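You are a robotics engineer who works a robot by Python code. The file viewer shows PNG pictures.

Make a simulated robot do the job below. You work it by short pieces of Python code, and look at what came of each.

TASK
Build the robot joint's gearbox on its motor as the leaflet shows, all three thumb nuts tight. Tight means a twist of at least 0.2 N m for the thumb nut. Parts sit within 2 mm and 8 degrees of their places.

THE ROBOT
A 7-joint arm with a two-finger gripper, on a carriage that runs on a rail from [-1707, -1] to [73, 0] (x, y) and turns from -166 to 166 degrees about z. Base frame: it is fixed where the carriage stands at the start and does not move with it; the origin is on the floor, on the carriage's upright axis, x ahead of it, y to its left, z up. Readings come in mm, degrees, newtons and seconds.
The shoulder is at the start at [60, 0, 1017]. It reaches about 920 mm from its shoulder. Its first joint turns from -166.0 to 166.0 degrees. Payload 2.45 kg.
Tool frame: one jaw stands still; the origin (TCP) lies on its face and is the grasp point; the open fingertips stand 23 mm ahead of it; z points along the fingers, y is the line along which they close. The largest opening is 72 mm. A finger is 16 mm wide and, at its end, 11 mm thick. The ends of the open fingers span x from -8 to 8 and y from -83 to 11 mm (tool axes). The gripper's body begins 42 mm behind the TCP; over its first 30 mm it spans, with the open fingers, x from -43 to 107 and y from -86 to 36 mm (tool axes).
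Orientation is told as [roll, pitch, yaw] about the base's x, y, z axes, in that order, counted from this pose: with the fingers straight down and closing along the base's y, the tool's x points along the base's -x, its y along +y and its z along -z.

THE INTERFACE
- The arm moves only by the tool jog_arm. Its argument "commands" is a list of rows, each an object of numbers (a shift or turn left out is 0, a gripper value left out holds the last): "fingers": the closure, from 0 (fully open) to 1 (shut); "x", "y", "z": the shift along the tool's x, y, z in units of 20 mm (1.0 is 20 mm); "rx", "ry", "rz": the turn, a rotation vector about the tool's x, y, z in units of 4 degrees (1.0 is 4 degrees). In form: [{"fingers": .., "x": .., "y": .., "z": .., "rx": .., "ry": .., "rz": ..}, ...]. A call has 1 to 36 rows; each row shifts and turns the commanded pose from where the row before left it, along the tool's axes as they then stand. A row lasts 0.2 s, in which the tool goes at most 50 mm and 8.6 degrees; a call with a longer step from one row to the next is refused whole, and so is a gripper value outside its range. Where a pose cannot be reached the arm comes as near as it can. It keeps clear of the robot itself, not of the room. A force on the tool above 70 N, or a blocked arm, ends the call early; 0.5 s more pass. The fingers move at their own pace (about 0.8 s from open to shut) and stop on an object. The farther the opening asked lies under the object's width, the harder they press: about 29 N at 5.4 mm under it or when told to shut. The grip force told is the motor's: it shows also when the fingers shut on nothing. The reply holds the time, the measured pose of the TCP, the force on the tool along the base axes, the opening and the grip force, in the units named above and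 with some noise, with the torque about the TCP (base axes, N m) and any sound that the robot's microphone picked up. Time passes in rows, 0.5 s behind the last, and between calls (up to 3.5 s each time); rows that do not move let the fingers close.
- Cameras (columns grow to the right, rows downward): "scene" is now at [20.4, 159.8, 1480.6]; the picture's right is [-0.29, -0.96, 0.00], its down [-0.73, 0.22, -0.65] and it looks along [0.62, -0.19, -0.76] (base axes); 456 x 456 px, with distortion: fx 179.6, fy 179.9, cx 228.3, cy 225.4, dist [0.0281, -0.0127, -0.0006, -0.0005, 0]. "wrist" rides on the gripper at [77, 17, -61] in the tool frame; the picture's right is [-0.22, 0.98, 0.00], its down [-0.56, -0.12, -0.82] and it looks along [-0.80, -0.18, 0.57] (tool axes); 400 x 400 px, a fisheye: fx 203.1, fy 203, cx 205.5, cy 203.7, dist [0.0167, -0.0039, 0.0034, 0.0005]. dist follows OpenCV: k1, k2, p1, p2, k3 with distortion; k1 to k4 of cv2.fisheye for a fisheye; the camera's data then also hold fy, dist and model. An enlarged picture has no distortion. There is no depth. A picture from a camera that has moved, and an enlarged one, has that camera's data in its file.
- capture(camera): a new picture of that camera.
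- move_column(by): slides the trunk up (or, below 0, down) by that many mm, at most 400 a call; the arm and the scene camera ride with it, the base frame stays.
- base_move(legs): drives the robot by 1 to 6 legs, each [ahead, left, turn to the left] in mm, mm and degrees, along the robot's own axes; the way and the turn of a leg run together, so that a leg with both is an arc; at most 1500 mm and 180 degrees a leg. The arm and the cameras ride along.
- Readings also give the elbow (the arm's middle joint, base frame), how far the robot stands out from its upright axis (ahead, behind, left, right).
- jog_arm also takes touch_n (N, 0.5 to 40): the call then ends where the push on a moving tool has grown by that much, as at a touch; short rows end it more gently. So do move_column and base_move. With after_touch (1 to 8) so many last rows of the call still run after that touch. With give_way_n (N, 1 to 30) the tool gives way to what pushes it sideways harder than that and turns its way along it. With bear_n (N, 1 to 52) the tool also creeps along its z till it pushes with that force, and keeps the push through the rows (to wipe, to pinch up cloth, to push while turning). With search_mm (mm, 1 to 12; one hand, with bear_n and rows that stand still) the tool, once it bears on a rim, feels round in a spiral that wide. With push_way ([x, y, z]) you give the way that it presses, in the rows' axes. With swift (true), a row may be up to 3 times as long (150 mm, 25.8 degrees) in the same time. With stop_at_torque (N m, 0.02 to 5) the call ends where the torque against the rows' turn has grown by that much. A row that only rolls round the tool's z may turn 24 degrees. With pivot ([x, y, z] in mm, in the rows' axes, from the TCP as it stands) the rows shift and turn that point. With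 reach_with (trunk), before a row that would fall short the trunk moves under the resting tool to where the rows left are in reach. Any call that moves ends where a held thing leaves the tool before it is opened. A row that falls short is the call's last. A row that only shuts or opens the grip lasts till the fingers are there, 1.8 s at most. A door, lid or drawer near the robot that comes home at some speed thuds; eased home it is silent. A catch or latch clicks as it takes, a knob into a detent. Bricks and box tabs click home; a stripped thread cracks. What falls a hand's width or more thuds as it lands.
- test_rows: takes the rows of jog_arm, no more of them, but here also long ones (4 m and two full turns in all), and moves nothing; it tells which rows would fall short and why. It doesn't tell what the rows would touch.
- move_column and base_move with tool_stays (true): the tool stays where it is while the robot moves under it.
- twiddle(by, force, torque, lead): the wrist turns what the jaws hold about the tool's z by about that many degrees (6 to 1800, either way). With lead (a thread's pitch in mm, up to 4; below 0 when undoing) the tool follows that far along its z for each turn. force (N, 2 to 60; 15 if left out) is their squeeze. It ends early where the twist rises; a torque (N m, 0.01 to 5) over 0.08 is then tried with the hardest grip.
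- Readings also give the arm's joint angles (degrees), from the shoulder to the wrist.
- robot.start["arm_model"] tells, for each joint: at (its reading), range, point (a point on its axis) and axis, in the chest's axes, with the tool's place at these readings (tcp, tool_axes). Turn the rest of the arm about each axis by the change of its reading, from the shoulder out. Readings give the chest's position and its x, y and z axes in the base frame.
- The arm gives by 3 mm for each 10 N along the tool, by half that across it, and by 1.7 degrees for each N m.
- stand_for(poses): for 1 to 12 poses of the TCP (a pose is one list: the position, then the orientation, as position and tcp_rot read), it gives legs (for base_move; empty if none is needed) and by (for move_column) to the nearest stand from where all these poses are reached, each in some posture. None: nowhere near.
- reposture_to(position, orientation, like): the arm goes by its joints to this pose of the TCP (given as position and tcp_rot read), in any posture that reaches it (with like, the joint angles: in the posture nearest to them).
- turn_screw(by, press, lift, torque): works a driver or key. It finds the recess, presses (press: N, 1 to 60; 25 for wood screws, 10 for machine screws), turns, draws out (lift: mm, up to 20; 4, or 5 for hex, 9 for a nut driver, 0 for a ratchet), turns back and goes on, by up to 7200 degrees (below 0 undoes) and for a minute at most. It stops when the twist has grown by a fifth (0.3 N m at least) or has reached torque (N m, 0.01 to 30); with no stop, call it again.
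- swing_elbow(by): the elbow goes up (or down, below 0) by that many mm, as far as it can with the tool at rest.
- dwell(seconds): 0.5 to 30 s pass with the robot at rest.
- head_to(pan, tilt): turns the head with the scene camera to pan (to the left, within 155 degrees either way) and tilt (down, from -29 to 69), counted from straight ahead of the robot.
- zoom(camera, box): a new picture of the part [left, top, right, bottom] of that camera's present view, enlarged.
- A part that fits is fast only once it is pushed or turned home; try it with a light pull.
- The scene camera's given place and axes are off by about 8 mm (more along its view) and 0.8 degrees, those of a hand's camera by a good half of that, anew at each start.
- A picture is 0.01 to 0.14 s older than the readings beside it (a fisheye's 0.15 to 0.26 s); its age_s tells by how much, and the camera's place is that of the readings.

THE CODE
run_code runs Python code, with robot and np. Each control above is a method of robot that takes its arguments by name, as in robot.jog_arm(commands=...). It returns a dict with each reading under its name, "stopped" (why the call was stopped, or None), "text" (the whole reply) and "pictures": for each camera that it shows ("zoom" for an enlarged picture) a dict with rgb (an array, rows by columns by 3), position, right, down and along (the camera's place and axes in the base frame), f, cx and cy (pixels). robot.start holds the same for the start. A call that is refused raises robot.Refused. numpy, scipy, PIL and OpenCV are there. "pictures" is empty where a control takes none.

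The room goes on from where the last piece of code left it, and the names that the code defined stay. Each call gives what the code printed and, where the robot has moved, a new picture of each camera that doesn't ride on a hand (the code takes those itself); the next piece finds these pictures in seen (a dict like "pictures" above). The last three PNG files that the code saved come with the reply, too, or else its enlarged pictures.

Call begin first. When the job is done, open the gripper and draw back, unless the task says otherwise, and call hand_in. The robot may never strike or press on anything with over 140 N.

Request:
begin()

```text
The code runs in /workdir/runs/start0.
t: 0.0
position: [323.1, -256.2, 1120.0]
tcp_rot: [0.0, 0.1, -0.1]
wrist_force: [0.0, 0.5, 0.3]
torque: [-0.02, 0.02, 0.0]
opening: 72.0
finger_force: 0.0
joint angles: [40.8, 3.5, -3.6, 114.4, -20.1, 73.1, -64.8]
elbow: [106.3, -43.5, 1419.6]
trunk travel left (down, up): [-500.0, 90.0]
robot x, y, heading: [-2.5, 0.7, -0.3]
stands out: [386.0, 1917.0, 225.0, 342.0]
chest position: [0.3, -1.2, 1015.8]
chest axes: [[1.0, 0.0, 0.0], [0.0, 1.0, 0.0], [0.0, 0.0, 1.0]]
head pan, tilt: [-17.2, 49.7]
at 0 s; pictures: scene
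```

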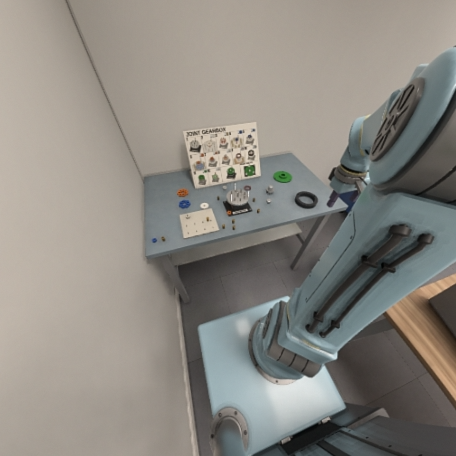

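```python
from PIL import Image
import numpy as np, json
print({k:(v if k not in('pictures','text') else None) for k,v in robot.start.items()})
def save(p,name,scale=1):
    im=Image.fromarray(p['rgb'])
    if scale!=1: im=im.resize((int(im.width*scale),int(im.height*scale)),Image.LANCZOS)
    im.save(name)
r=robot.zoom(camera='scene',box=[178,115,268,195])
p=r['pictures']['zoom']; print(p['rgb'].shape,{k:v for k,v in p.items() if k!='rgb'})
save(p,'a.png',2)
r=robot.zoom(camera='scene',box=[140,160,240,260])
save(r['pictures']['zoom'],'b.png',2)
r=robot.zoom(camera='scene',box=[220,150,330,260])
save(r['pictures']['zoom'],'c.png',2)
```

```text
{'stopped': None, 'text': None, 't': 0.0, 'position': [323.1, -256.2, 1120.0], 'tcp_rot': [0.0, 0.1, -0.1], 'wrist_force': [0.0, 0.5, 0.3], 'torque': [-0.02, 0.02, 0.0], 'opening': 72.0, 'finger_force': 0.0, 'joint angles': [40.8, 3.5, -3.6, 114.4, -20.1, 73.1, -64.8], 'elbow': [106.3, -43.5, 1419.6], 'trunk travel left (down, up)': [-500.0, 90.0], 'robot x, y, heading': [-2.5, 0.7, -0.3], 'stands out': [386.0, 1917.0, 225.0, 342.0], 'chest position': [0.3, -1.2, 1015.8], 'chest axes': [[1.0, 0.0, 0.0], [0.0, 1.0, 0.0], [0.0, 0.0, 1.0]], 'head pan, tilt': [-17.2, 49.7], 'pictures': None, 'arm_model': {'at': [40.77, 3.54, -3.6, 114.4, -20.08, 73.07, -64.82], 'range': [[-164.0, 164.0], [-84.0, 118.0], [-147.0, 147.0], [2.0, 147.0], [-164.0, 164.0], [-164.0, 164.0], [-172.0, 172.0]], 'point': [[60.0, 0.0, -168.4], [60.0, 0.0, 0.0], [65.7, -4.9, 121.5], [106.3, -43.1, 402.7], [184.6, -119.7, 388.0], [323.5, -256.2, 284.7], [323.5, -256.2, 214.7]], 'axis': [[0.0, 0.0, -1.0], [0.653, 0.7573, 0.0], [0.0468, -0.0404, 0.9981], [0.6992, 0.7149, -0.0039], [0.6303, -0.6191, -0.4685], [0.7836, 0.3684, -0.5002], [0.0, 0.0, -1.0]], 'slides': [False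, False, False, False, False, False, False], 'tcp': [323.5, -256.2, 103.1], 'tool_axes': [[-1.0, 0.0, 0.0], [0.0, 1.0, 0.0], [0.0, 0.0, -1.0]]}}
(456, 456, 3) {'position': array([  20.4,  159.8, 1480.6]), 'right': array([-0.2949, -0.9555,  0.    ]), 'down': array([-0.7286,  0.2249, -0.6469]), 'along': array([ 0.6182, -0.1908, -0.7625]), 'f': 912.1, 'cx': 254.6, 'cy': 581.9, 'age_s': 0.039}
at 0 s; pictures: a.png, b.png, c.png
```

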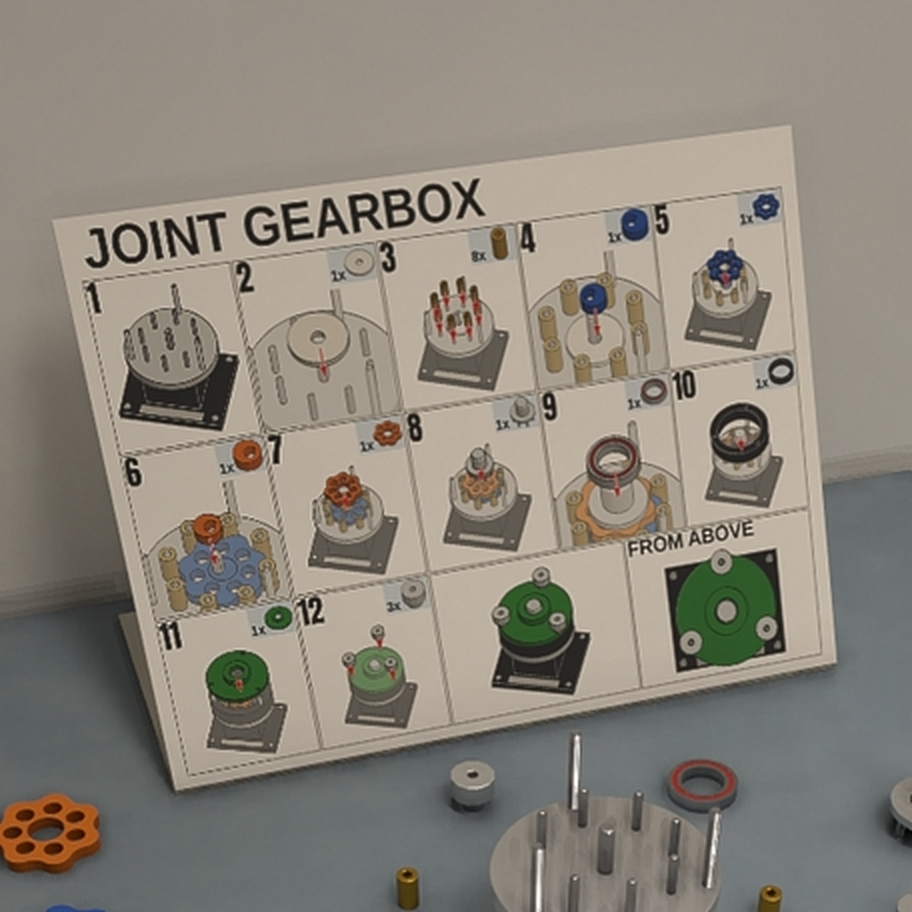

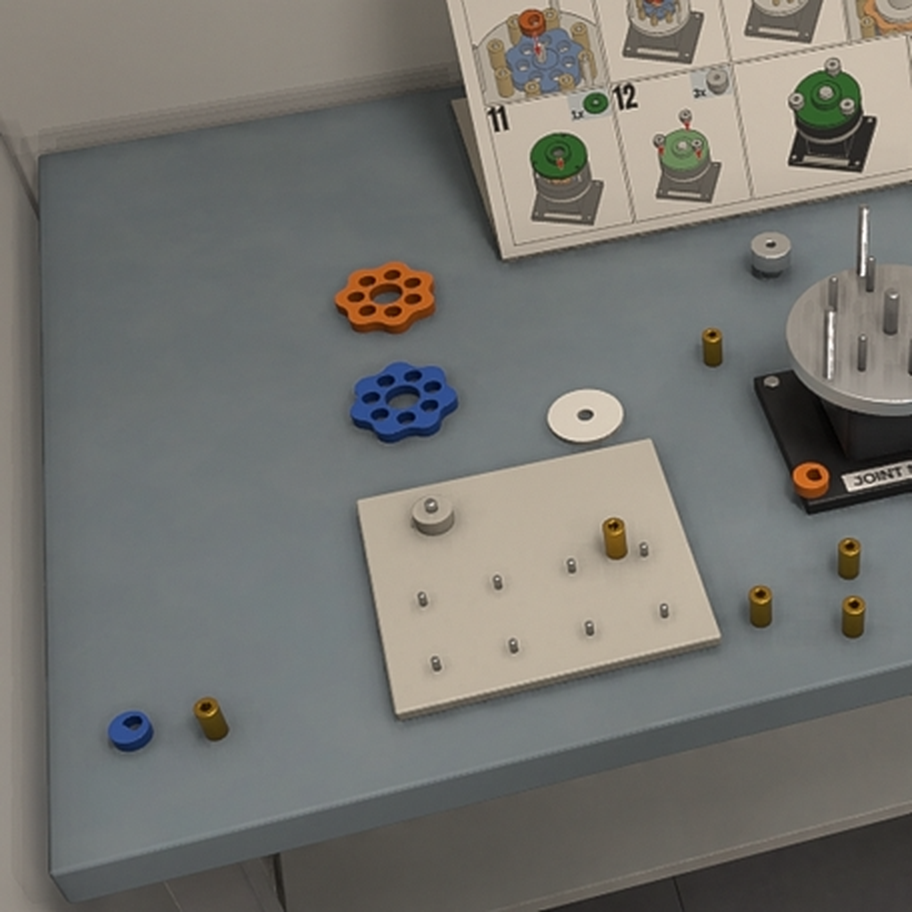

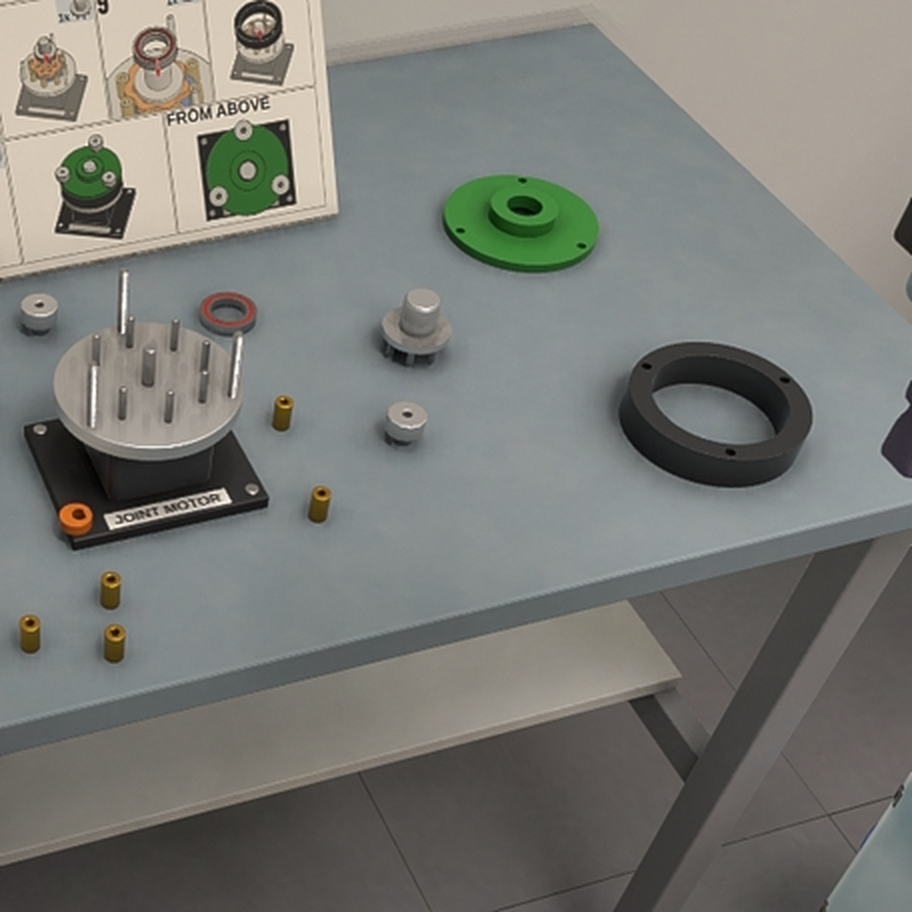

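```python
r=robot.zoom(camera='scene',box=[183,132,228,177]); save(r['pictures']['zoom'],'a.png',2)
r=robot.zoom(camera='scene',box=[218,128,263,173]); save(r['pictures']['zoom'],'b.png',2)
r=robot.capture(camera='wrist'); p=r['pictures']['wrist']; print({k:v for k,v in p.items() if k!='rgb'}); save(p,'c.png',2)
print(r['text'])
```

```text
{'position': array([ 247.2, -240. , 1182.7]), 'right': array([2.175e-01, 9.760e-01, 2.000e-04]), 'down': array([ 0.5601, -0.125 ,  0.819 ]), 'along': array([ 0.7994, -0.1779, -0.5738]), 'f': 203.1, 'cx': 205.5, 'cy': 203.7, 'fy': 203.0, 'dist': array([ 0.0167, -0.0039,  0.0034,  0.0005]), 'model': 'fisheye', 'age_s': 0.166}
taken
at 0 s; pictures: a.png, b.png, c.png
```

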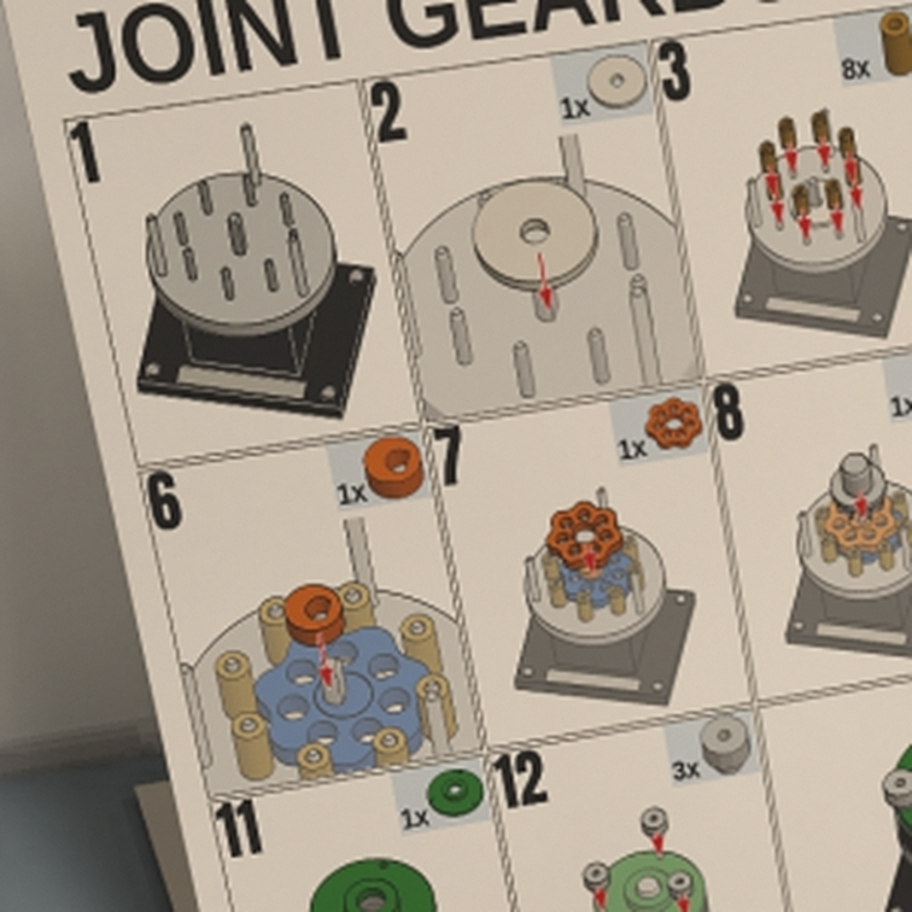

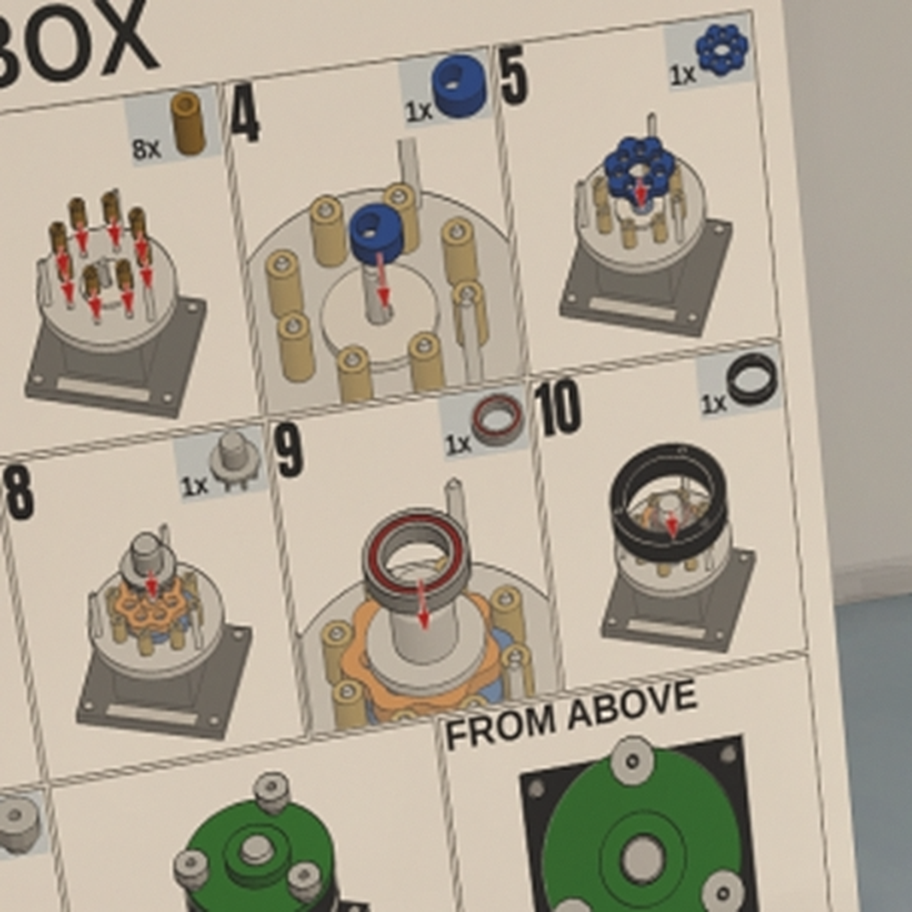

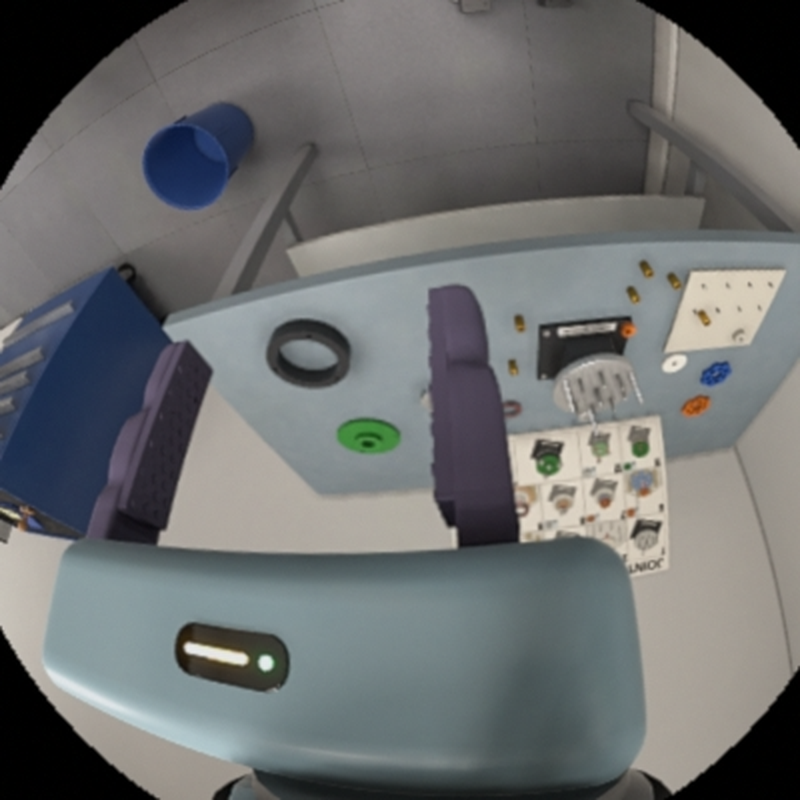

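```python
import cv2
from scipy.spatial.transform import Rotation as Rot
R0=np.diag([-1.,1,-1])
def Rm(rpy): return Rot.from_euler('xyz',rpy,degrees=True).as_matrix()@R0
def rpy_of(R): return Rot.from_matrix(R@R0.T).as_euler('xyz',degrees=True)
def ray(p,u,v):
    f=p['f']; fy=p.get('fy',f)
    if 'dist' in p and p.get('dist') is not None:
        K=np.array([[f,0,p['cx']],[0,fy,p['cy']],[0,0,1.]])
        pt=np.array([[[u,v]]],float)
        if p.get('model')=='fisheye':
            x,y=(u-p['cx'])/f,(v-p['cy'])/fy
            td=np.hypot(x,y); t=td; k=p['dist']
            for i in range(20): t=td/(1+k[0]*t**2+k[1]*t**4+k[2]*t**6+k[3]*t**8)
            s=np.sin(t)/max(td,1e-9); c=np.array([x*s,y*s,np.cos(t)])
        else:
            q=cv2.undistortPoints(pt,K,np.array(p['dist'],float))[0,0]; c=np.array([q[0],q[1],1])
    else: c=np.array([(u-p['cx'])/f,(v-p['cy'])/fy,1])
    d=c[0]*np.array(p['right'])+c[1]*np.array(p['down'])+c[2]*np.array(p['along'])
    return np.array(p['position'],float),d/np.linalg.norm(d)
def proj(p,X):
    X=np.atleast_2d(np.array(X,float))-p['position']
    c=np.stack([X@p['right'],X@p['down'],X@p['along']],1)
    f=p['f']; fy=p.get('fy',f)
    if p.get('model')=='fisheye':
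        r=np.hypot(c[:,0],c[:,1]); t=np.arctan2(r,c[:,2]); k=p['dist']
        td=t*(1+k[0]*t**2+k[1]*t**4+k[2]*t**6+k[3]*t**8)
        o=np.stack([p['cx']+f*td*c[:,0]/r,p['cy']+fy*td*c[:,1]/r],1)
    elif p.get('dist') is not None:
        K=np.array([[f,0,p['cx']],[0,fy,p['cy']],[0,0,1.]])
        o=cv2.projectPoints(c,np.zeros(3),np.zeros(3),K,np.array(p['dist'],float))[0][:,0]
    else: o=np.stack([p['cx']+f*c[:,0]/c[:,2],p['cy']+fy*c[:,1]/c[:,2]],1)
    return o if len(o)>1 else o[0]
def onz(p,u,v,z):
    o,d=ray(p,u,v); return o+d*(z-o[2])/d[2]
def tri(rays):
    A=np.zeros((3,3));b=np.zeros(3)
    for o,d in rays:
        M=np.eye(3)-np.outer(d,d);A+=M;b+=M@o
    X=np.linalg.solve(A,b)
    return X,[float(np.linalg.norm(np.cross(X-o,d))) for o,d in rays]
np.set_printoptions(precision=2,suppress=True)
pw=p
zb=robot.zoom(camera='scene',box=[140,160,240,260])['pictures']['zoom']
zc=robot.zoom(camera='scene',box=[220,150,330,260])['pictures']['zoom']
print('green',tri([ray(zc,523/2,205/2),ray(pw,368/2,442/2)]))
print('washer',tri([ray(zb,585/2,414/2),ray(pw,675/2,363/2)]))
print('blue',tri([ray(zb,403/2,398/2),ray(pw,715/2,373/2)]))
print('tablecorner',tri([ray(zc,596/2,22/2),ray(pw,320/2,495/2)]))
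print(robot.start['pictures']['scene'].keys())
Image.new('RGB',(8,8)).save('a.png')
```

```text
green (array([ 850.01, -454.91,  818.27]), [3.642821419461353, 3.6428214194614443])
washer (array([733.27,  74.25, 813.17]), [0.30597492121473996, 0.3059749212147891])
blue (array([780.45, 174.61, 810.19]), [0.6886430762233637, 0.6886430762236125])
tablecorner (array([1099.05, -662.82,  805.3 ]), [4.820405323110465, 4.82040532311077])
dict_keys(['position', 'right', 'down', 'along', 'f', 'cx', 'cy', 'fy', 'dist', 'model', 'age_s', 'rgb'])
at 0 s; pictures: a.png
```

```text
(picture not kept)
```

```python
T0=808
for n,(u,v,h) in dict(bluecam=(130,725,8),sleeve_l=(206,706,18),orangedisc=(386,295,6),bluedisc=(403,398,6),washer=(585,414,2),nut_peg=(432,507,15),sl_tray=(614,525,22),trayA=(358,500,5),trayB=(651,439,5),trayC=(720,637,5),trayD=(396,713,5),sl2=(711,334,18),nut2=(770,243,18),orcam=(812,474,14),sl3=(849,545,18),sl4=(760,593,18),sl5=(854,603,18),tablecorner=(50,878,0),tablecorner2=(38,155,0),leaf=(503,260,0)).items():
    print(n,onz(zb,u/2,v/2,T0+h))
for n,(u,v,h) in dict(green=(523,205,14),ring=(716,400,22),hub=(422,297,38),nut3=(406,414,18),bearing=(228,308,7),sl6=(283,401,18),sl7=(321,491,18),motorc=(148,385,60),leaf=(337,216,0),baseA=(74,545,0),baseB=(268,503,0)).items():
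    print(n,onz(zc,u/2,v/2,T0+h))
print(robot.stand_for(poses=[[720,-90,880,0,0,0],[850,-455,815,0,0,0],[560,330,815,0,0,0],[850,180,815,0,0,0]]))
```

```text
bluecam [577.26 338.15 816.  ]
sleeve_l [569.73 299.13 826.  ]
orangedisc [875.06 170.98 814.  ]
bluedisc [777.14 174.42 814.  ]
washer [736.22  73.92 810.  ]
nut_peg [674.63 171.61 823.  ]
sl_tray [625.48  79.96 830.  ]
trayA [702.17 210.54 813.  ]
trayB [701.21  42.25 813.  ]
trayC [547.37  42.85 813.  ]
trayD [548.06 211.1  813.  ]
sl2 [765.21 -11.5  826.  ]
nut2 [839.12 -70.33 826.  ]
orcam [638.22 -35.69 822.  ]
sl3 [577.82 -37.59 826.  ]
sl4 [559.44  17.38 826.  ]
sl5 [538.47 -27.41 826.  ]
tablecorner [504.02 379.74 808.  ]
tablecorner2 [1105.29  381.    808.  ]
leaf [895.73  93.74 808.  ]
green [ 850.52 -455.73  822.  ]
ring [ 606.66 -463.05  830.  ]
hub [ 743.64 -315.32  846.  ]
nut3 [ 657.83 -266.31  826.  ]
bearing [ 808.16 -201.28  815.  ]
sl6 [ 693.25 -194.65  826.  ]
sl7 [ 608.48 -185.06  826.  ]
motorc [688.64 -97.53 868.  ]
leaf [ 897.2  -325.55  808.  ]
baseA [625.96 -30.07 808.  ]
baseB [ 624.6 -158.2  808. ]
{'stopped': None, 'text': 'legs: None\nby: None', 'legs': None, 'by': None, 'pictures': {}}
at 0 s; pictures: scene
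```

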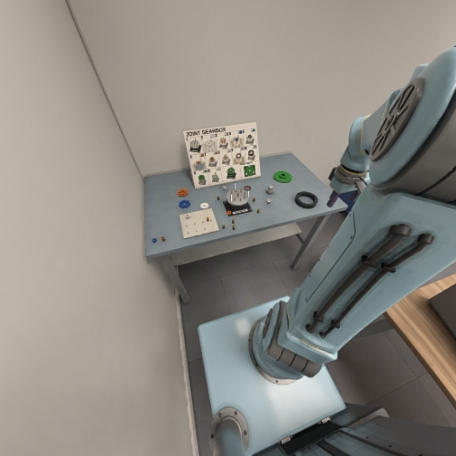

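```python
for n,X in dict(motor=[690,-97,900],green=[850,-455,835],ring=[607,-463,835],orange=[875,171,830],blue=[777,174,830],nut2=[839,-70,835],bearing=[808,-201,830],bluecam=[577,338,830],hub=[744,-315,850]).items():
    out=[]
    for pit in (0,-10,-20,-30,-45):
        yaw=np.degrees(np.arctan2(X[1],X[0]-73))
        r=robot.stand_for(poses=[X+[0,pit,round(yaw,1)]]); out.append((pit,r['legs'],r['by']))
    print(n,out)
print(Rm([0,-20,0]))
```

```text
motor [(0, [[70.4, 0.0, 0.0]], 0.0), (-10, [[70.4, 0.0, 0.0]], 0.0), (-20, [], 0.0), (-30, [], 0.0), (-45, [], 0.0)]
green [(0, None, None), (-10, None, None), (-20, None, None), (-30, None, None), (-45, None, None)]
ring [(0, [[70.4, 0.0, 0.0]], 0.0), (-10, [[70.4, 0.0, 0.0]], 0.0), (-20, [[70.4, 0.0, 0.0]], 0.0), (-30, [[70.4, 0.0, 0.0]], 0.0), (-45, [], 0.0)]
orange [(0, None, None), (-10, None, None), (-20, None, None), (-30, [[70.4, 0.0, 0.0]], 0.0), (-45, [[70.4, 0.0, 0.0]], 0.0)]
blue [(0, [[70.4, 0.0, 0.0]], 0.0), (-10, [[70.4, 0.0, 0.0]], 0.0), (-20, [[70.4, 0.0, 0.0]], 0.0), (-30, [[70.4, 0.0, 0.0]], 0.0), (-45, [[70.4, 0.0, 0.0]], 0.0)]
nut2 [(0, None, None), (-10, [[70.4, 0.0, 0.0]], 0.0), (-20, [[70.4, 0.0, 0.0]], 0.0), (-30, [[70.4, 0.0, 0.0]], 0.0), (-45, [[70.4, 0.0, 0.0]], 0.0)]
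bearing [(0, None, None), (-10, [[70.4, 0.0, 0.0]], 0.0), (-20, [[70.4, 0.0, 0.0]], 0.0), (-30, [[70.4, 0.0, 0.0]], 0.0), (-45, [[70.4, 0.0, 0.0]], 0.0)]
bluecam [(0, [[70.4, 0.0, 0.0]], 0.0), (-10, [], 0.0), (-20, [], 0.0), (-30, [], 0.0), (-45, [], 0.0)]
hub [(0, [[70.4, 0.0, 0.0]], 0.0), (-10, [[70.4, 0.0, 0.0]], 0.0), (-20, [[70.4, 0.0, 0.0]], 0.0), (-30, [[70.4, 0.0, 0.0]], 0.0), (-45, [[70.4, 0.0, 0.0]], 0.0)]
[[-0.94  0.    0.34]
 [ 0.    1.    0.  ]
 [-0.34  0.   -0.94]]
at 0 s; pictures: scene
```

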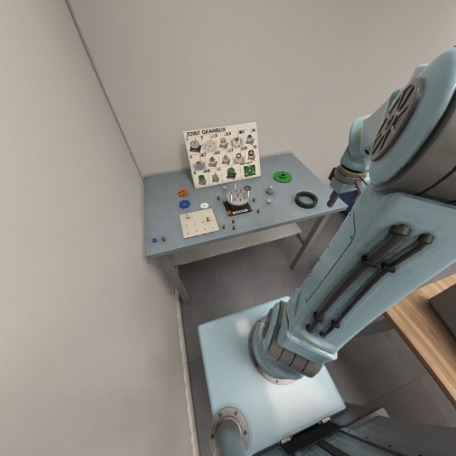

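```python
import time
ps=robot.start['pictures']['scene']
for z in (700,750,800): print(onz(ps,197,325,z),onz(ps,288,296,z))
S={}
def upd(r):
    for k in r:
        if k not in('pictures',): S[k]=r[k]
    return r
upd(robot.start)
def P(): return np.array(S['position'],float)
def RR(): return Rm(S['tcp_rot'])
def st(): 
    return f"t={S['t']} p={S['position']} r={S['tcp_rot']} F={S['wrist_force']} T={S['torque']} op={S['opening']} gf={S['finger_force']} stop={S['stopped']}"
r=upd(robot.base_move(legs=[[70,0,0]])); print(r['text'])
r=robot.capture(camera='wrist'); print(r.keys())
```

```text
[207.93 228.2  700.  ] [ 202.09 -162.39  700.  ]
[195.92 223.82 750.  ] [ 190.45 -141.75  750.  ]
[183.91 219.43 800.  ] [ 178.82 -121.11  800.  ]
t: 1.3
position: [391.8, -256.5, 1120.5]
tcp_rot: [0.0, 0.1, -0.1]
wrist_force: [-0.2, 0.3, -0.4]
torque: [-0.02, -0.03, -0.01]
opening: 72.0
finger_force: 0.2
joint angles: [40.8, 3.5, -3.6, 114.4, -20.1, 73.1, -64.8]
elbow: [177.5, -42.5, 1418.1]
trunk travel left (down, up): [-500.0, 90.0]
robot x, y, heading: [71.0, -1.1, 0.2]
stands out: [386.0, 1987.0, 225.0, 342.0]
chest position: [68.4, -0.7, 1018.0]
chest axes: [[1.0, 0.0, 0.0002], [0.0, 1.0, 0.0], [-0.0002, 0.0, 1.0]]
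head pan, tilt: [-17.2, 49.7]
dict_keys(['stopped', 'text', 'taken', 'pictures'])
at 1 s; pictures: scene
```

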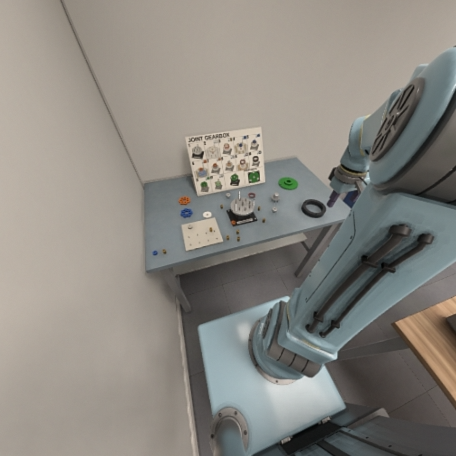

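```python
def rows_between(p0,R0_,p1,R1,v=25,w=6,fingers=None,nmin=1):
    p0=np.array(p0,float);p1=np.array(p1,float)
    rv=Rot.from_matrix(R0_.T@R1).as_rotvec()
    n=int(max(nmin,np.ceil(np.linalg.norm(p1-p0)/v),np.ceil(np.degrees(np.linalg.norm(rv))/w)))
    rows=[];Rc=R0_.copy()
    for i in range(n):
        d=Rc.T@((p1-p0)/n)/20; a=np.degrees(rv/n)/4
        row=dict(x=float(d[0]),y=float(d[1]),z=float(d[2]),rx=float(a[0]),ry=float(a[1]),rz=float(a[2]))
        if fingers is not None: row['fingers']=float(fingers)
        rows.append(row); Rc=Rc@Rot.from_rotvec(rv/n).as_matrix()
    return rows
def asR(o):
    if o is None: return RR()
    o=np.array(o,float); return o if o.shape==(3,3) else Rm(o)
def jog(rows,**kw):
    return upd(robot.jog_arm(commands=rows,**kw))
def test(p1,o=None):
    rows=rows_between(P(),RR(),p1,asR(o),v=60,w=10)
    return robot.test_rows(commands=rows[:36])['text']
def goto(p1,o=None,v=25,w=6,fingers=None,quiet=True,**kw):
    rows=rows_between(P(),RR(),p1,asR(o),v,w,fingers)
    for i in range(0,len(rows),36):
        r=jog(rows[i:i+36],**kw)
        if r['stopped']: print('STOPPED',r['stopped']); break
    if not quiet: print(r['text'])
    return r
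def cap(name=None,scale=2):
    p=robot.capture(camera='wrist')['pictures']['wrist']; p['tcp']=P(); p['R']=RR()
    if name: save(p,name,scale)
    return p
def zoom(box,name=None,cam='wrist',scale=2):
    p=robot.zoom(camera=cam,box=[float(b) for b in box])['pictures']['zoom']; p['tcp']=P(); p['R']=RR()
    if name: save(p,name,scale)
    return p
print(test([600,-100,1010],[0,0,0]))
r=goto([600,-100,1010],[0,0,0],quiet=False)
w1=cap('a.png')
```

```text
every row is in reach
t: 4.2
position: [600.3, -98.5, 1008.4]
tcp_rot: [0.0, 0.1, -0.1]
wrist_force: [0.0, -0.5, 0.4]
torque: [0.0, -0.01, -0.02]
opening: 72.0
finger_force: 0.0
joint angles: [16.1, 25.2, 5.7, 104.5, -19.0, 58.9, -24.6]
elbow: [331.1, -53.9, 1364.6]
joints allow a turn about the tool's z of: [320.0, -180.0]
trunk travel left (down, up): [-500.0, 90.0]
robot x, y, heading: [71.4, -1.1, 0.2]
stands out: [590.0, 1987.0, 225.0, 219.0]
chest position: [68.8, -0.7, 1018.0]
chest axes: [[1.0, 0.0, 0.0002], [0.0, 1.0, 0.0], [-0.0002, 0.0, 1.0]]
head pan, tilt: [-17.2, 49.7]
at 4 s; pictures: scene, a.png
```

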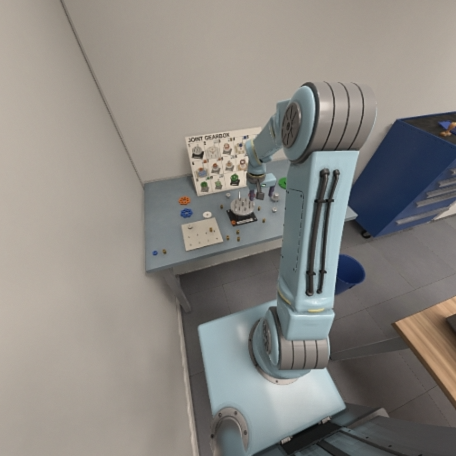

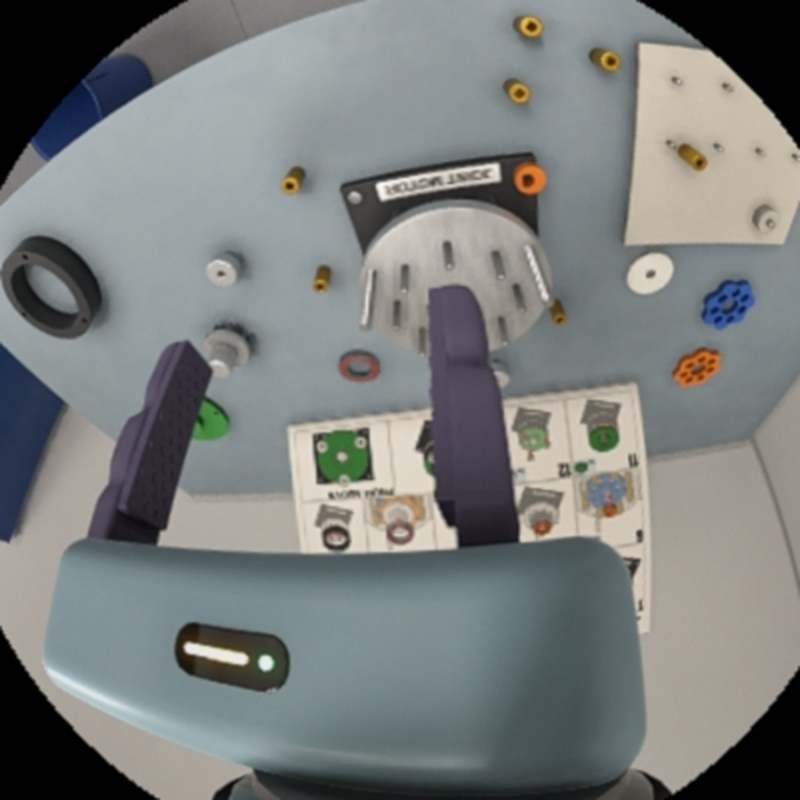

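```python
print(test([690,40,1040],[0,-30,0]))
r=goto([690,40,1040],[0,-30,0]); print(st())
w2=cap('a.png')
```

```text
every row is in reach
t=6.1 p=[692.0, 39.5, 1042.1] r=[0.0, -30.0, 0.1] F=[0.5, 0.2, -0.1] T=[0.04, 0.0, 0.0] op=72.0 gf=0.1 stop=None
at 6 s; pictures: scene, a.png
```

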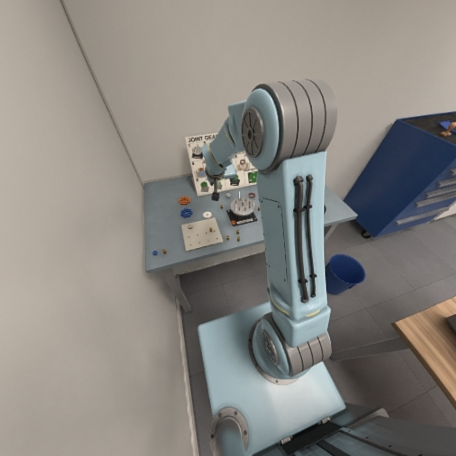

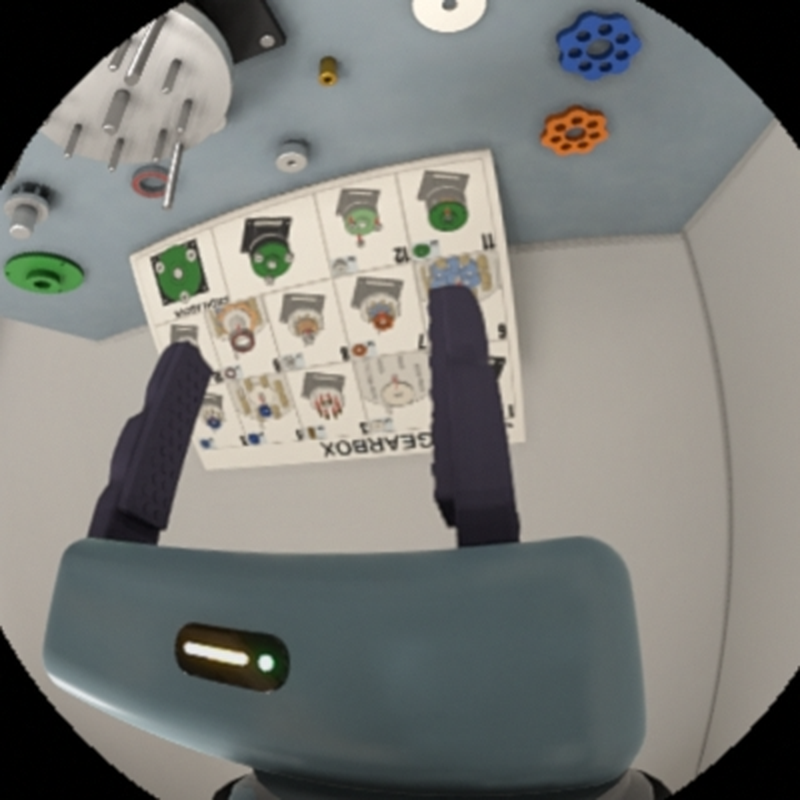

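```python
def saveR(p,name,scale=2):
    im=Image.fromarray(p['rgb'][::-1,::-1].copy()); im.resize((int(im.width*scale),int(im.height*scale)),Image.LANCZOS).save(name)
saveR(zoom([100,160,170,230]),'a.png')
saveR(zoom([100,125,170,195]),'b.png')
saveR(zoom([170,80,250,160]),'c.png')
```

```text
at 6 s; pictures: a.png, b.png, c.png
```

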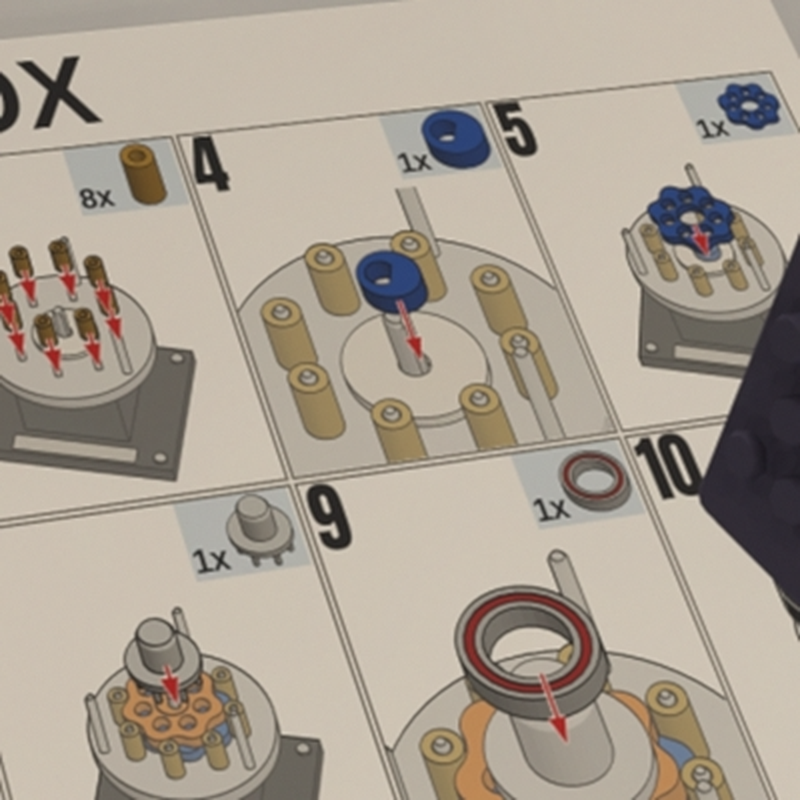

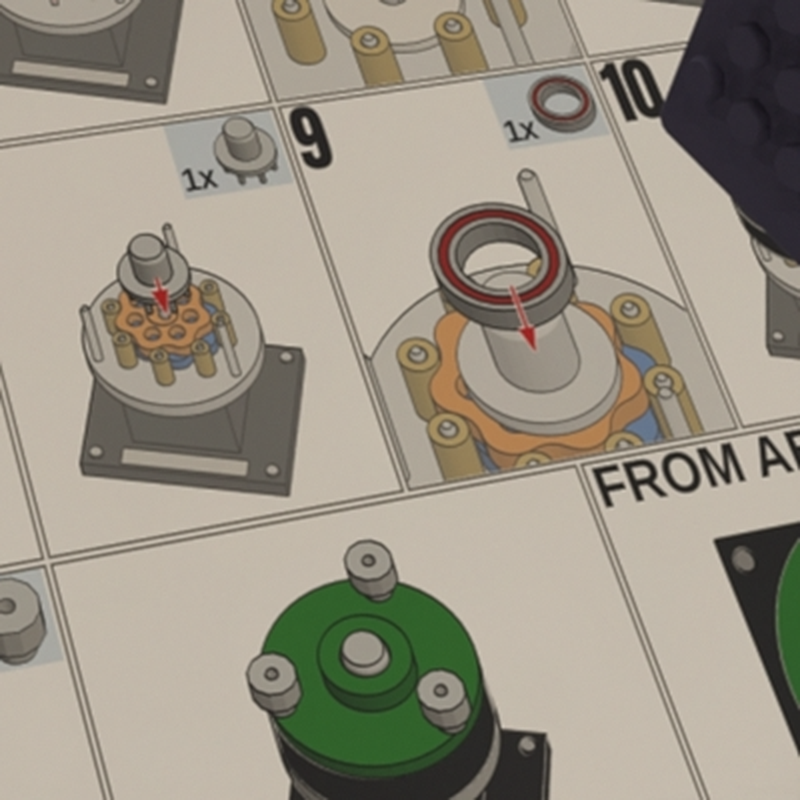

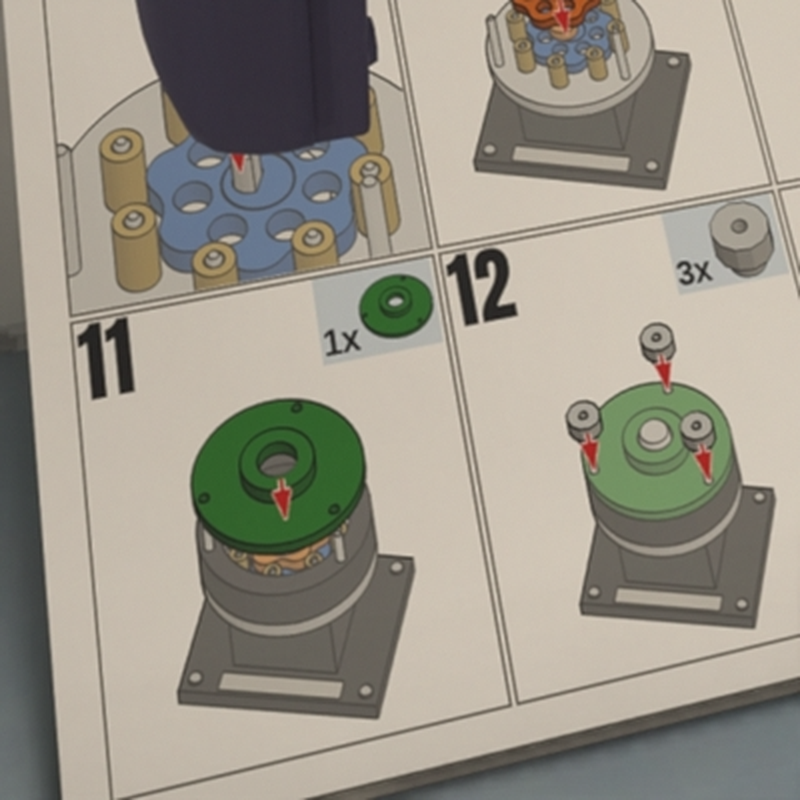

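```python
for i in range(5):
    r=upd(robot.dwell(seconds=0.5)); p=cap(); q=cap()
    print(st()); print('  ',p['position'],q['position'],np.round(p['along'],4).tolist(),np.round(q['along'],4).tolist())
C=np.stack([p['right'],p['down'],p['along']],1)
print((RR().T@C).round(4).tolist(), RR().T@(p['position']-P()))
```

```text
t=6.6 p=[691.7, 39.9, 1042.2] r=[0.0, -30.0, 0.1] F=[0.5, 0.6, 0.5] T=[0.02, -0.02, 0.0] op=72.0 gf=0.0 stop=None
   [ 593.5   55.8 1057.1] [ 593.5   55.8 1057.1] [0.9799, -0.1735, -0.0987] [0.9799, -0.1735, -0.0987]
t=7.1 p=[691.7, 39.8, 1042.2] r=[0.0, -30.0, 0.1] F=[-0.8, -0.5, -0.8] T=[-0.02, 0.0, -0.02] op=72.0 gf=0.1 stop=None
   [ 593.5   55.8 1057.2] [ 593.5   55.8 1057.2] [0.9799, -0.1734, -0.0988] [0.9799, -0.1734, -0.0988]
t=7.6 p=[691.7, 39.8, 1042.2] r=[0.0, -30.0, 0.1] F=[-0.2, -0.8, -0.3] T=[-0.02, 0.01, -0.05] op=72.0 gf=0.0 stop=None
   [ 593.5   55.8 1057.2] [ 593.5   55.8 1057.2] [0.9799, -0.1733, -0.0988] [0.9799, -0.1733, -0.0988]
t=8.1 p=[691.7, 39.8, 1042.2] r=[0.0, -30.0, 0.1] F=[0.1, -0.4, 0.0] T=[-0.05, 0.0, 0.01] op=72.0 gf=0.1 stop=None
   [ 593.5   55.8 1057.2] [ 593.5   55.8 1057.2] [0.9799, -0.1734, -0.0988] [0.9799, -0.1734, -0.0988]
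t=8.6 p=[691.7, 39.8, 1042.2] r=[0.0, -30.0, 0.1] F=[-0.3, 0.0, -0.1] T=[-0.02, 0.04, -0.01] op=72.0 gf=0.1 stop=None
   [ 593.5   55.8 1057.2] [ 593.5   55.8 1057.2] [0.9799, -0.1734, -0.0988] [0.9799, -0.1734, -0.0988]
[[-0.2153, -0.5616, -0.799], [0.9766, -0.1253, -0.1751], [-0.0018, -0.8179, 0.5754]] [ 77.52  16.17 -62.08]
at 9 s; pictures: scene
```

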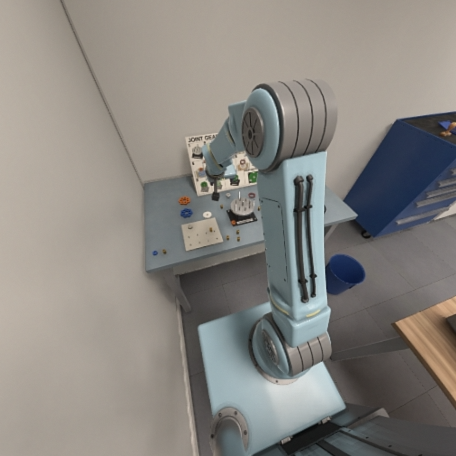

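```python
z=zoom([20,20,153,153]); print({k:v for k,v in z.items() if k not in('rgb',)})
def tiles():
    t0=time.time(); out=[]
    for bx in ([30,20,163,153],[140,0,273,133],[250,20,383,153],[20,130,153,263],[100,125,233,258],[250,130,383,263]):
        out.append(zoom(bx))
    return out
CAL=[]
def calview():
    upd(robot.dwell(seconds=0.5))
    f=cap(); CAL.append(dict(full=f,tiles=tiles(),tcp=P(),R=RR()))
    C=np.stack([f['right'],f['down'],f['along']],1)
    print(st()[:70],RR().T@(f['position']-P()))
t0=time.time()
calview(); print(time.time()-t0)
poses=[([700,-60,1020],[0,-30,0]),([720,-100,1020],[0,-35,35]),([700,-100,1030],[25,-25,0]),([700,-60,1030],[-25,-25,0]),([700,-30,1030],[0,-35,-35]),([680,-60,1000],[0,-5,0])]
for p_,o_ in poses: print(test(p_,o_))
```

```text
{'position': array([ 593.5,   55.8, 1057.2]), 'right': array([0.18, 0.98, 0.11]), 'down': array([ 0.08, -0.13,  0.99]), 'along': array([ 0.98, -0.17, -0.1 ]), 'f': 212.3, 'cx': 455.1, 'cy': 455.1, 'age_s': 0.16, 'tcp': array([ 691.7,   39.8, 1042.2]), 'R': array([[-0.87, -0.  ,  0.5 ],
       [-0.  ,  1.  ,  0.  ],
       [-0.5 ,  0.  , -0.87]])}
t=9.1 p=[691.7, 39.8, 1042.2] r=[0.0, -30.0, 0.1] F=[0.4, -0.4, 0.2] T [ 77.52  16.17 -62.08]
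4.0157201290130615
every row is in reach
every row is in reach
every row is in reach
every row is in reach
every row is in reach
every row is in reach
at 9 s; pictures: scene, 094_zoom.png, 095_zoom.png, 096_zoom.png
```

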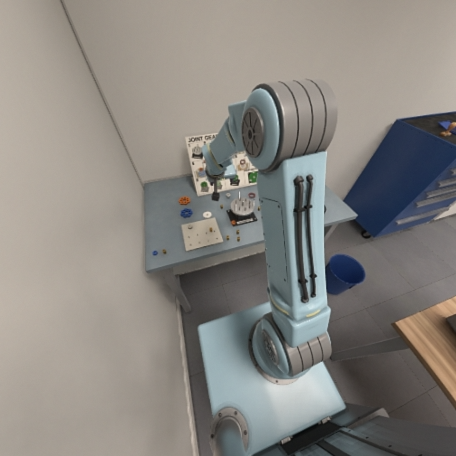

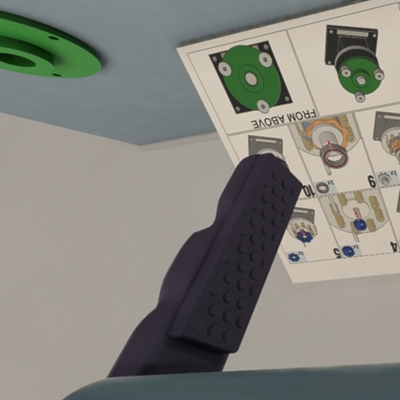

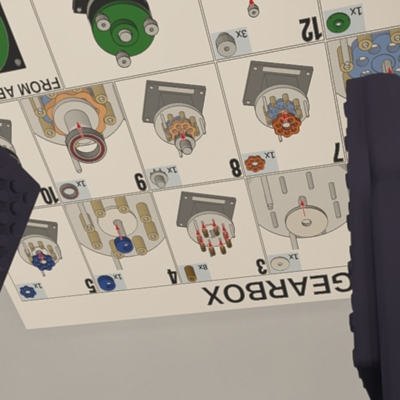

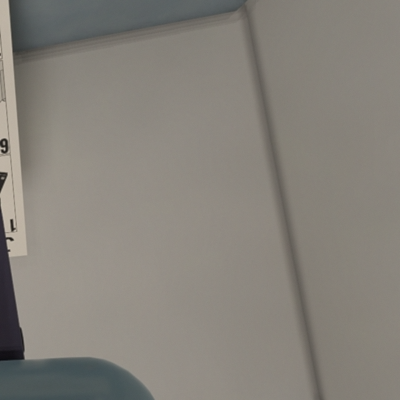

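```python
def tiles():
    return [zoom(bx) for bx in ([50,40,160,150],[140,10,273,143],[250,40,360,150],[30,130,153,253],[100,125,233,258],[250,130,373,253])]
poses=[([700,-60,1020],[0,-30,0]),([720,-100,1020],[0,-35,35]),([700,-100,1030],[25,-25,0]),([700,-60,1030],[-25,-25,0]),([700,-30,1030],[0,-35,-35]),([680,-60,1000],[0,-5,0]),([740,-40,1000],[0,-20,0]),([640,0,1000],[0,-15,-15])]
for p_,o_ in poses:
    goto(p_,o_); calview()
ims=[Image.fromarray(c['full']['rgb']) for c in CAL]
M=Image.new('RGB',(1200,1200))
for i,im in enumerate(ims): M.paste(im,(400*(i%3),400*(i//3)))
M.save('a.png')
```

```text
t=11.1 p=[700.0, -60.0, 1019.1] r=[0.0, -30.0, 0.1] F=[-0.2, -0.1, 0.0 [ 77.6   16.77 -63.74]
t=13.3 p=[719.9, -100.3, 1020.9] r=[0.0, -35.2, 35.0] F=[0.3, 0.0, 0.3 [ 77.77  17.65 -62.94]
t=15.5 p=[699.5, -99.2, 1029.9] r=[24.9, -25.2, -0.1] F=[0.4, -0.2, 0. [ 78.11  17.25 -63.22]
t=18.3 p=[700.0, -61.4, 1029.7] r=[-24.8, -24.9, 0.2] F=[0.7, 0.4, 0.3 [ 76.54  17.96 -62.01]
t=20.4 p=[699.6, -29.4, 1029.6] r=[-0.4, -35.3, -35.0] F=[0.3, -0.4, - [ 75.71  17.46 -61.69]
t=22.9 p=[679.6, -60.0, 999.0] r=[0.3, -5.0, 0.3] F=[-0.9, -0.2, -0.1] [ 75.86  18.56 -63.46]
t=24.5 p=[740.3, -39.4, 1001.6] r=[-0.1, -19.9, -0.1] F=[-0.6, 0.1, -0 [ 77.36  16.83 -62.28]
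t=26.4 p=[639.4, -0.4, 998.9] r=[0.0, -14.9, -15.0] F=[0.0, 0.3, 0.6]  [ 76.84  18.3  -61.63]
at 26 s; pictures: scene, a.png
```

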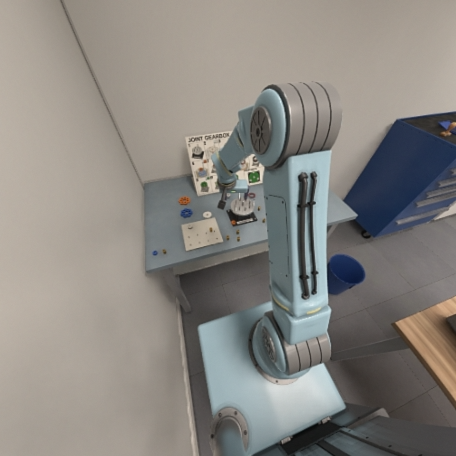

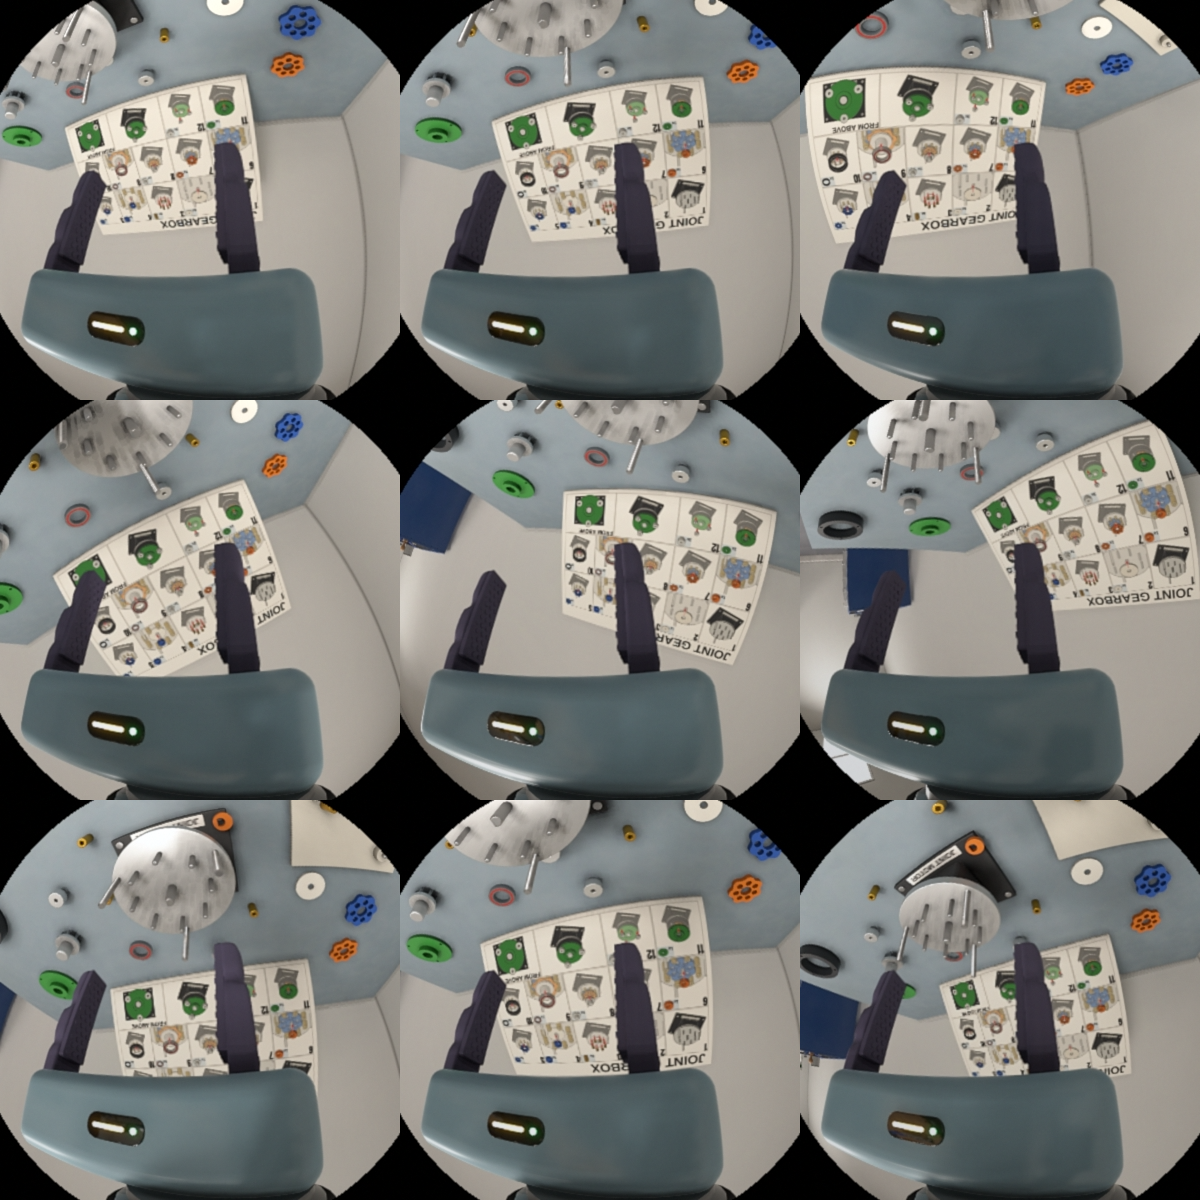

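```python
from scipy.optimize import least_squares
def CM(p): 
    C=np.stack([p['right'],p['down'],p['along']],1); U,_,Vt=np.linalg.svd(C); return U@Vt
sift=cv2.SIFT_create(contrastThreshold=0.02)
def feats(c):
    K=[];D=[]
    for t in c['tiles']:
        g=cv2.cvtColor(t['rgb'],cv2.COLOR_RGB2GRAY); k,d=sift.detectAndCompute(g,None)
        for kk,dd in zip(k,d if d is not None else []):
            K.append([(kk.pt[0]-t['cx'])/t['f'],(kk.pt[1]-t['cy'])/t['f'],1]);D.append(dd)
    return np.array(K),np.array(D)
FE=[feats(c) for c in CAL]
bf=cv2.BFMatcher()
pts=[]
for i,j in [(1,7),(1,3),(1,4),(1,0),(6,8)]:
    for m,n in bf.knnMatch(FE[i][1],FE[j][1],k=2):
        if m.distance<0.6*n.distance:
            rs=[]
            for v,k in((i,m.queryIdx),(j,m.trainIdx)):
                d=CM(CAL[v]['full'])@FE[v][0][k]; rs.append((CAL[v]['full']['position'],d/np.linalg.norm(d)))
            if np.linalg.norm(np.cross(rs[0][1],rs[1][1]))<0.08: continue
            X,e=tri(rs)
            if max(e)<2 and 880<X[0]<1050 and X[2]>820: pts.append(X)
pts=np.array(pts);print(len(pts))
A=np.c_[np.ones(len(pts)),pts[:,1],pts[:,2]-808]
s=least_squares(lambda c:A@c-pts[:,0],[900,0,0.3],loss='soft_l1');print(s.x,np.median(np.abs(s.fun)),pts.min(0),pts.max(0))
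Image.new('RGB',(8,8)).save('a.png')
```

```text
1498
[904.92   0.02   0.57] 10.909008987113054 [ 893.09 -323.06  820.36] [1049.26   99.19 1063.67]
at 26 s; pictures: a.png
```

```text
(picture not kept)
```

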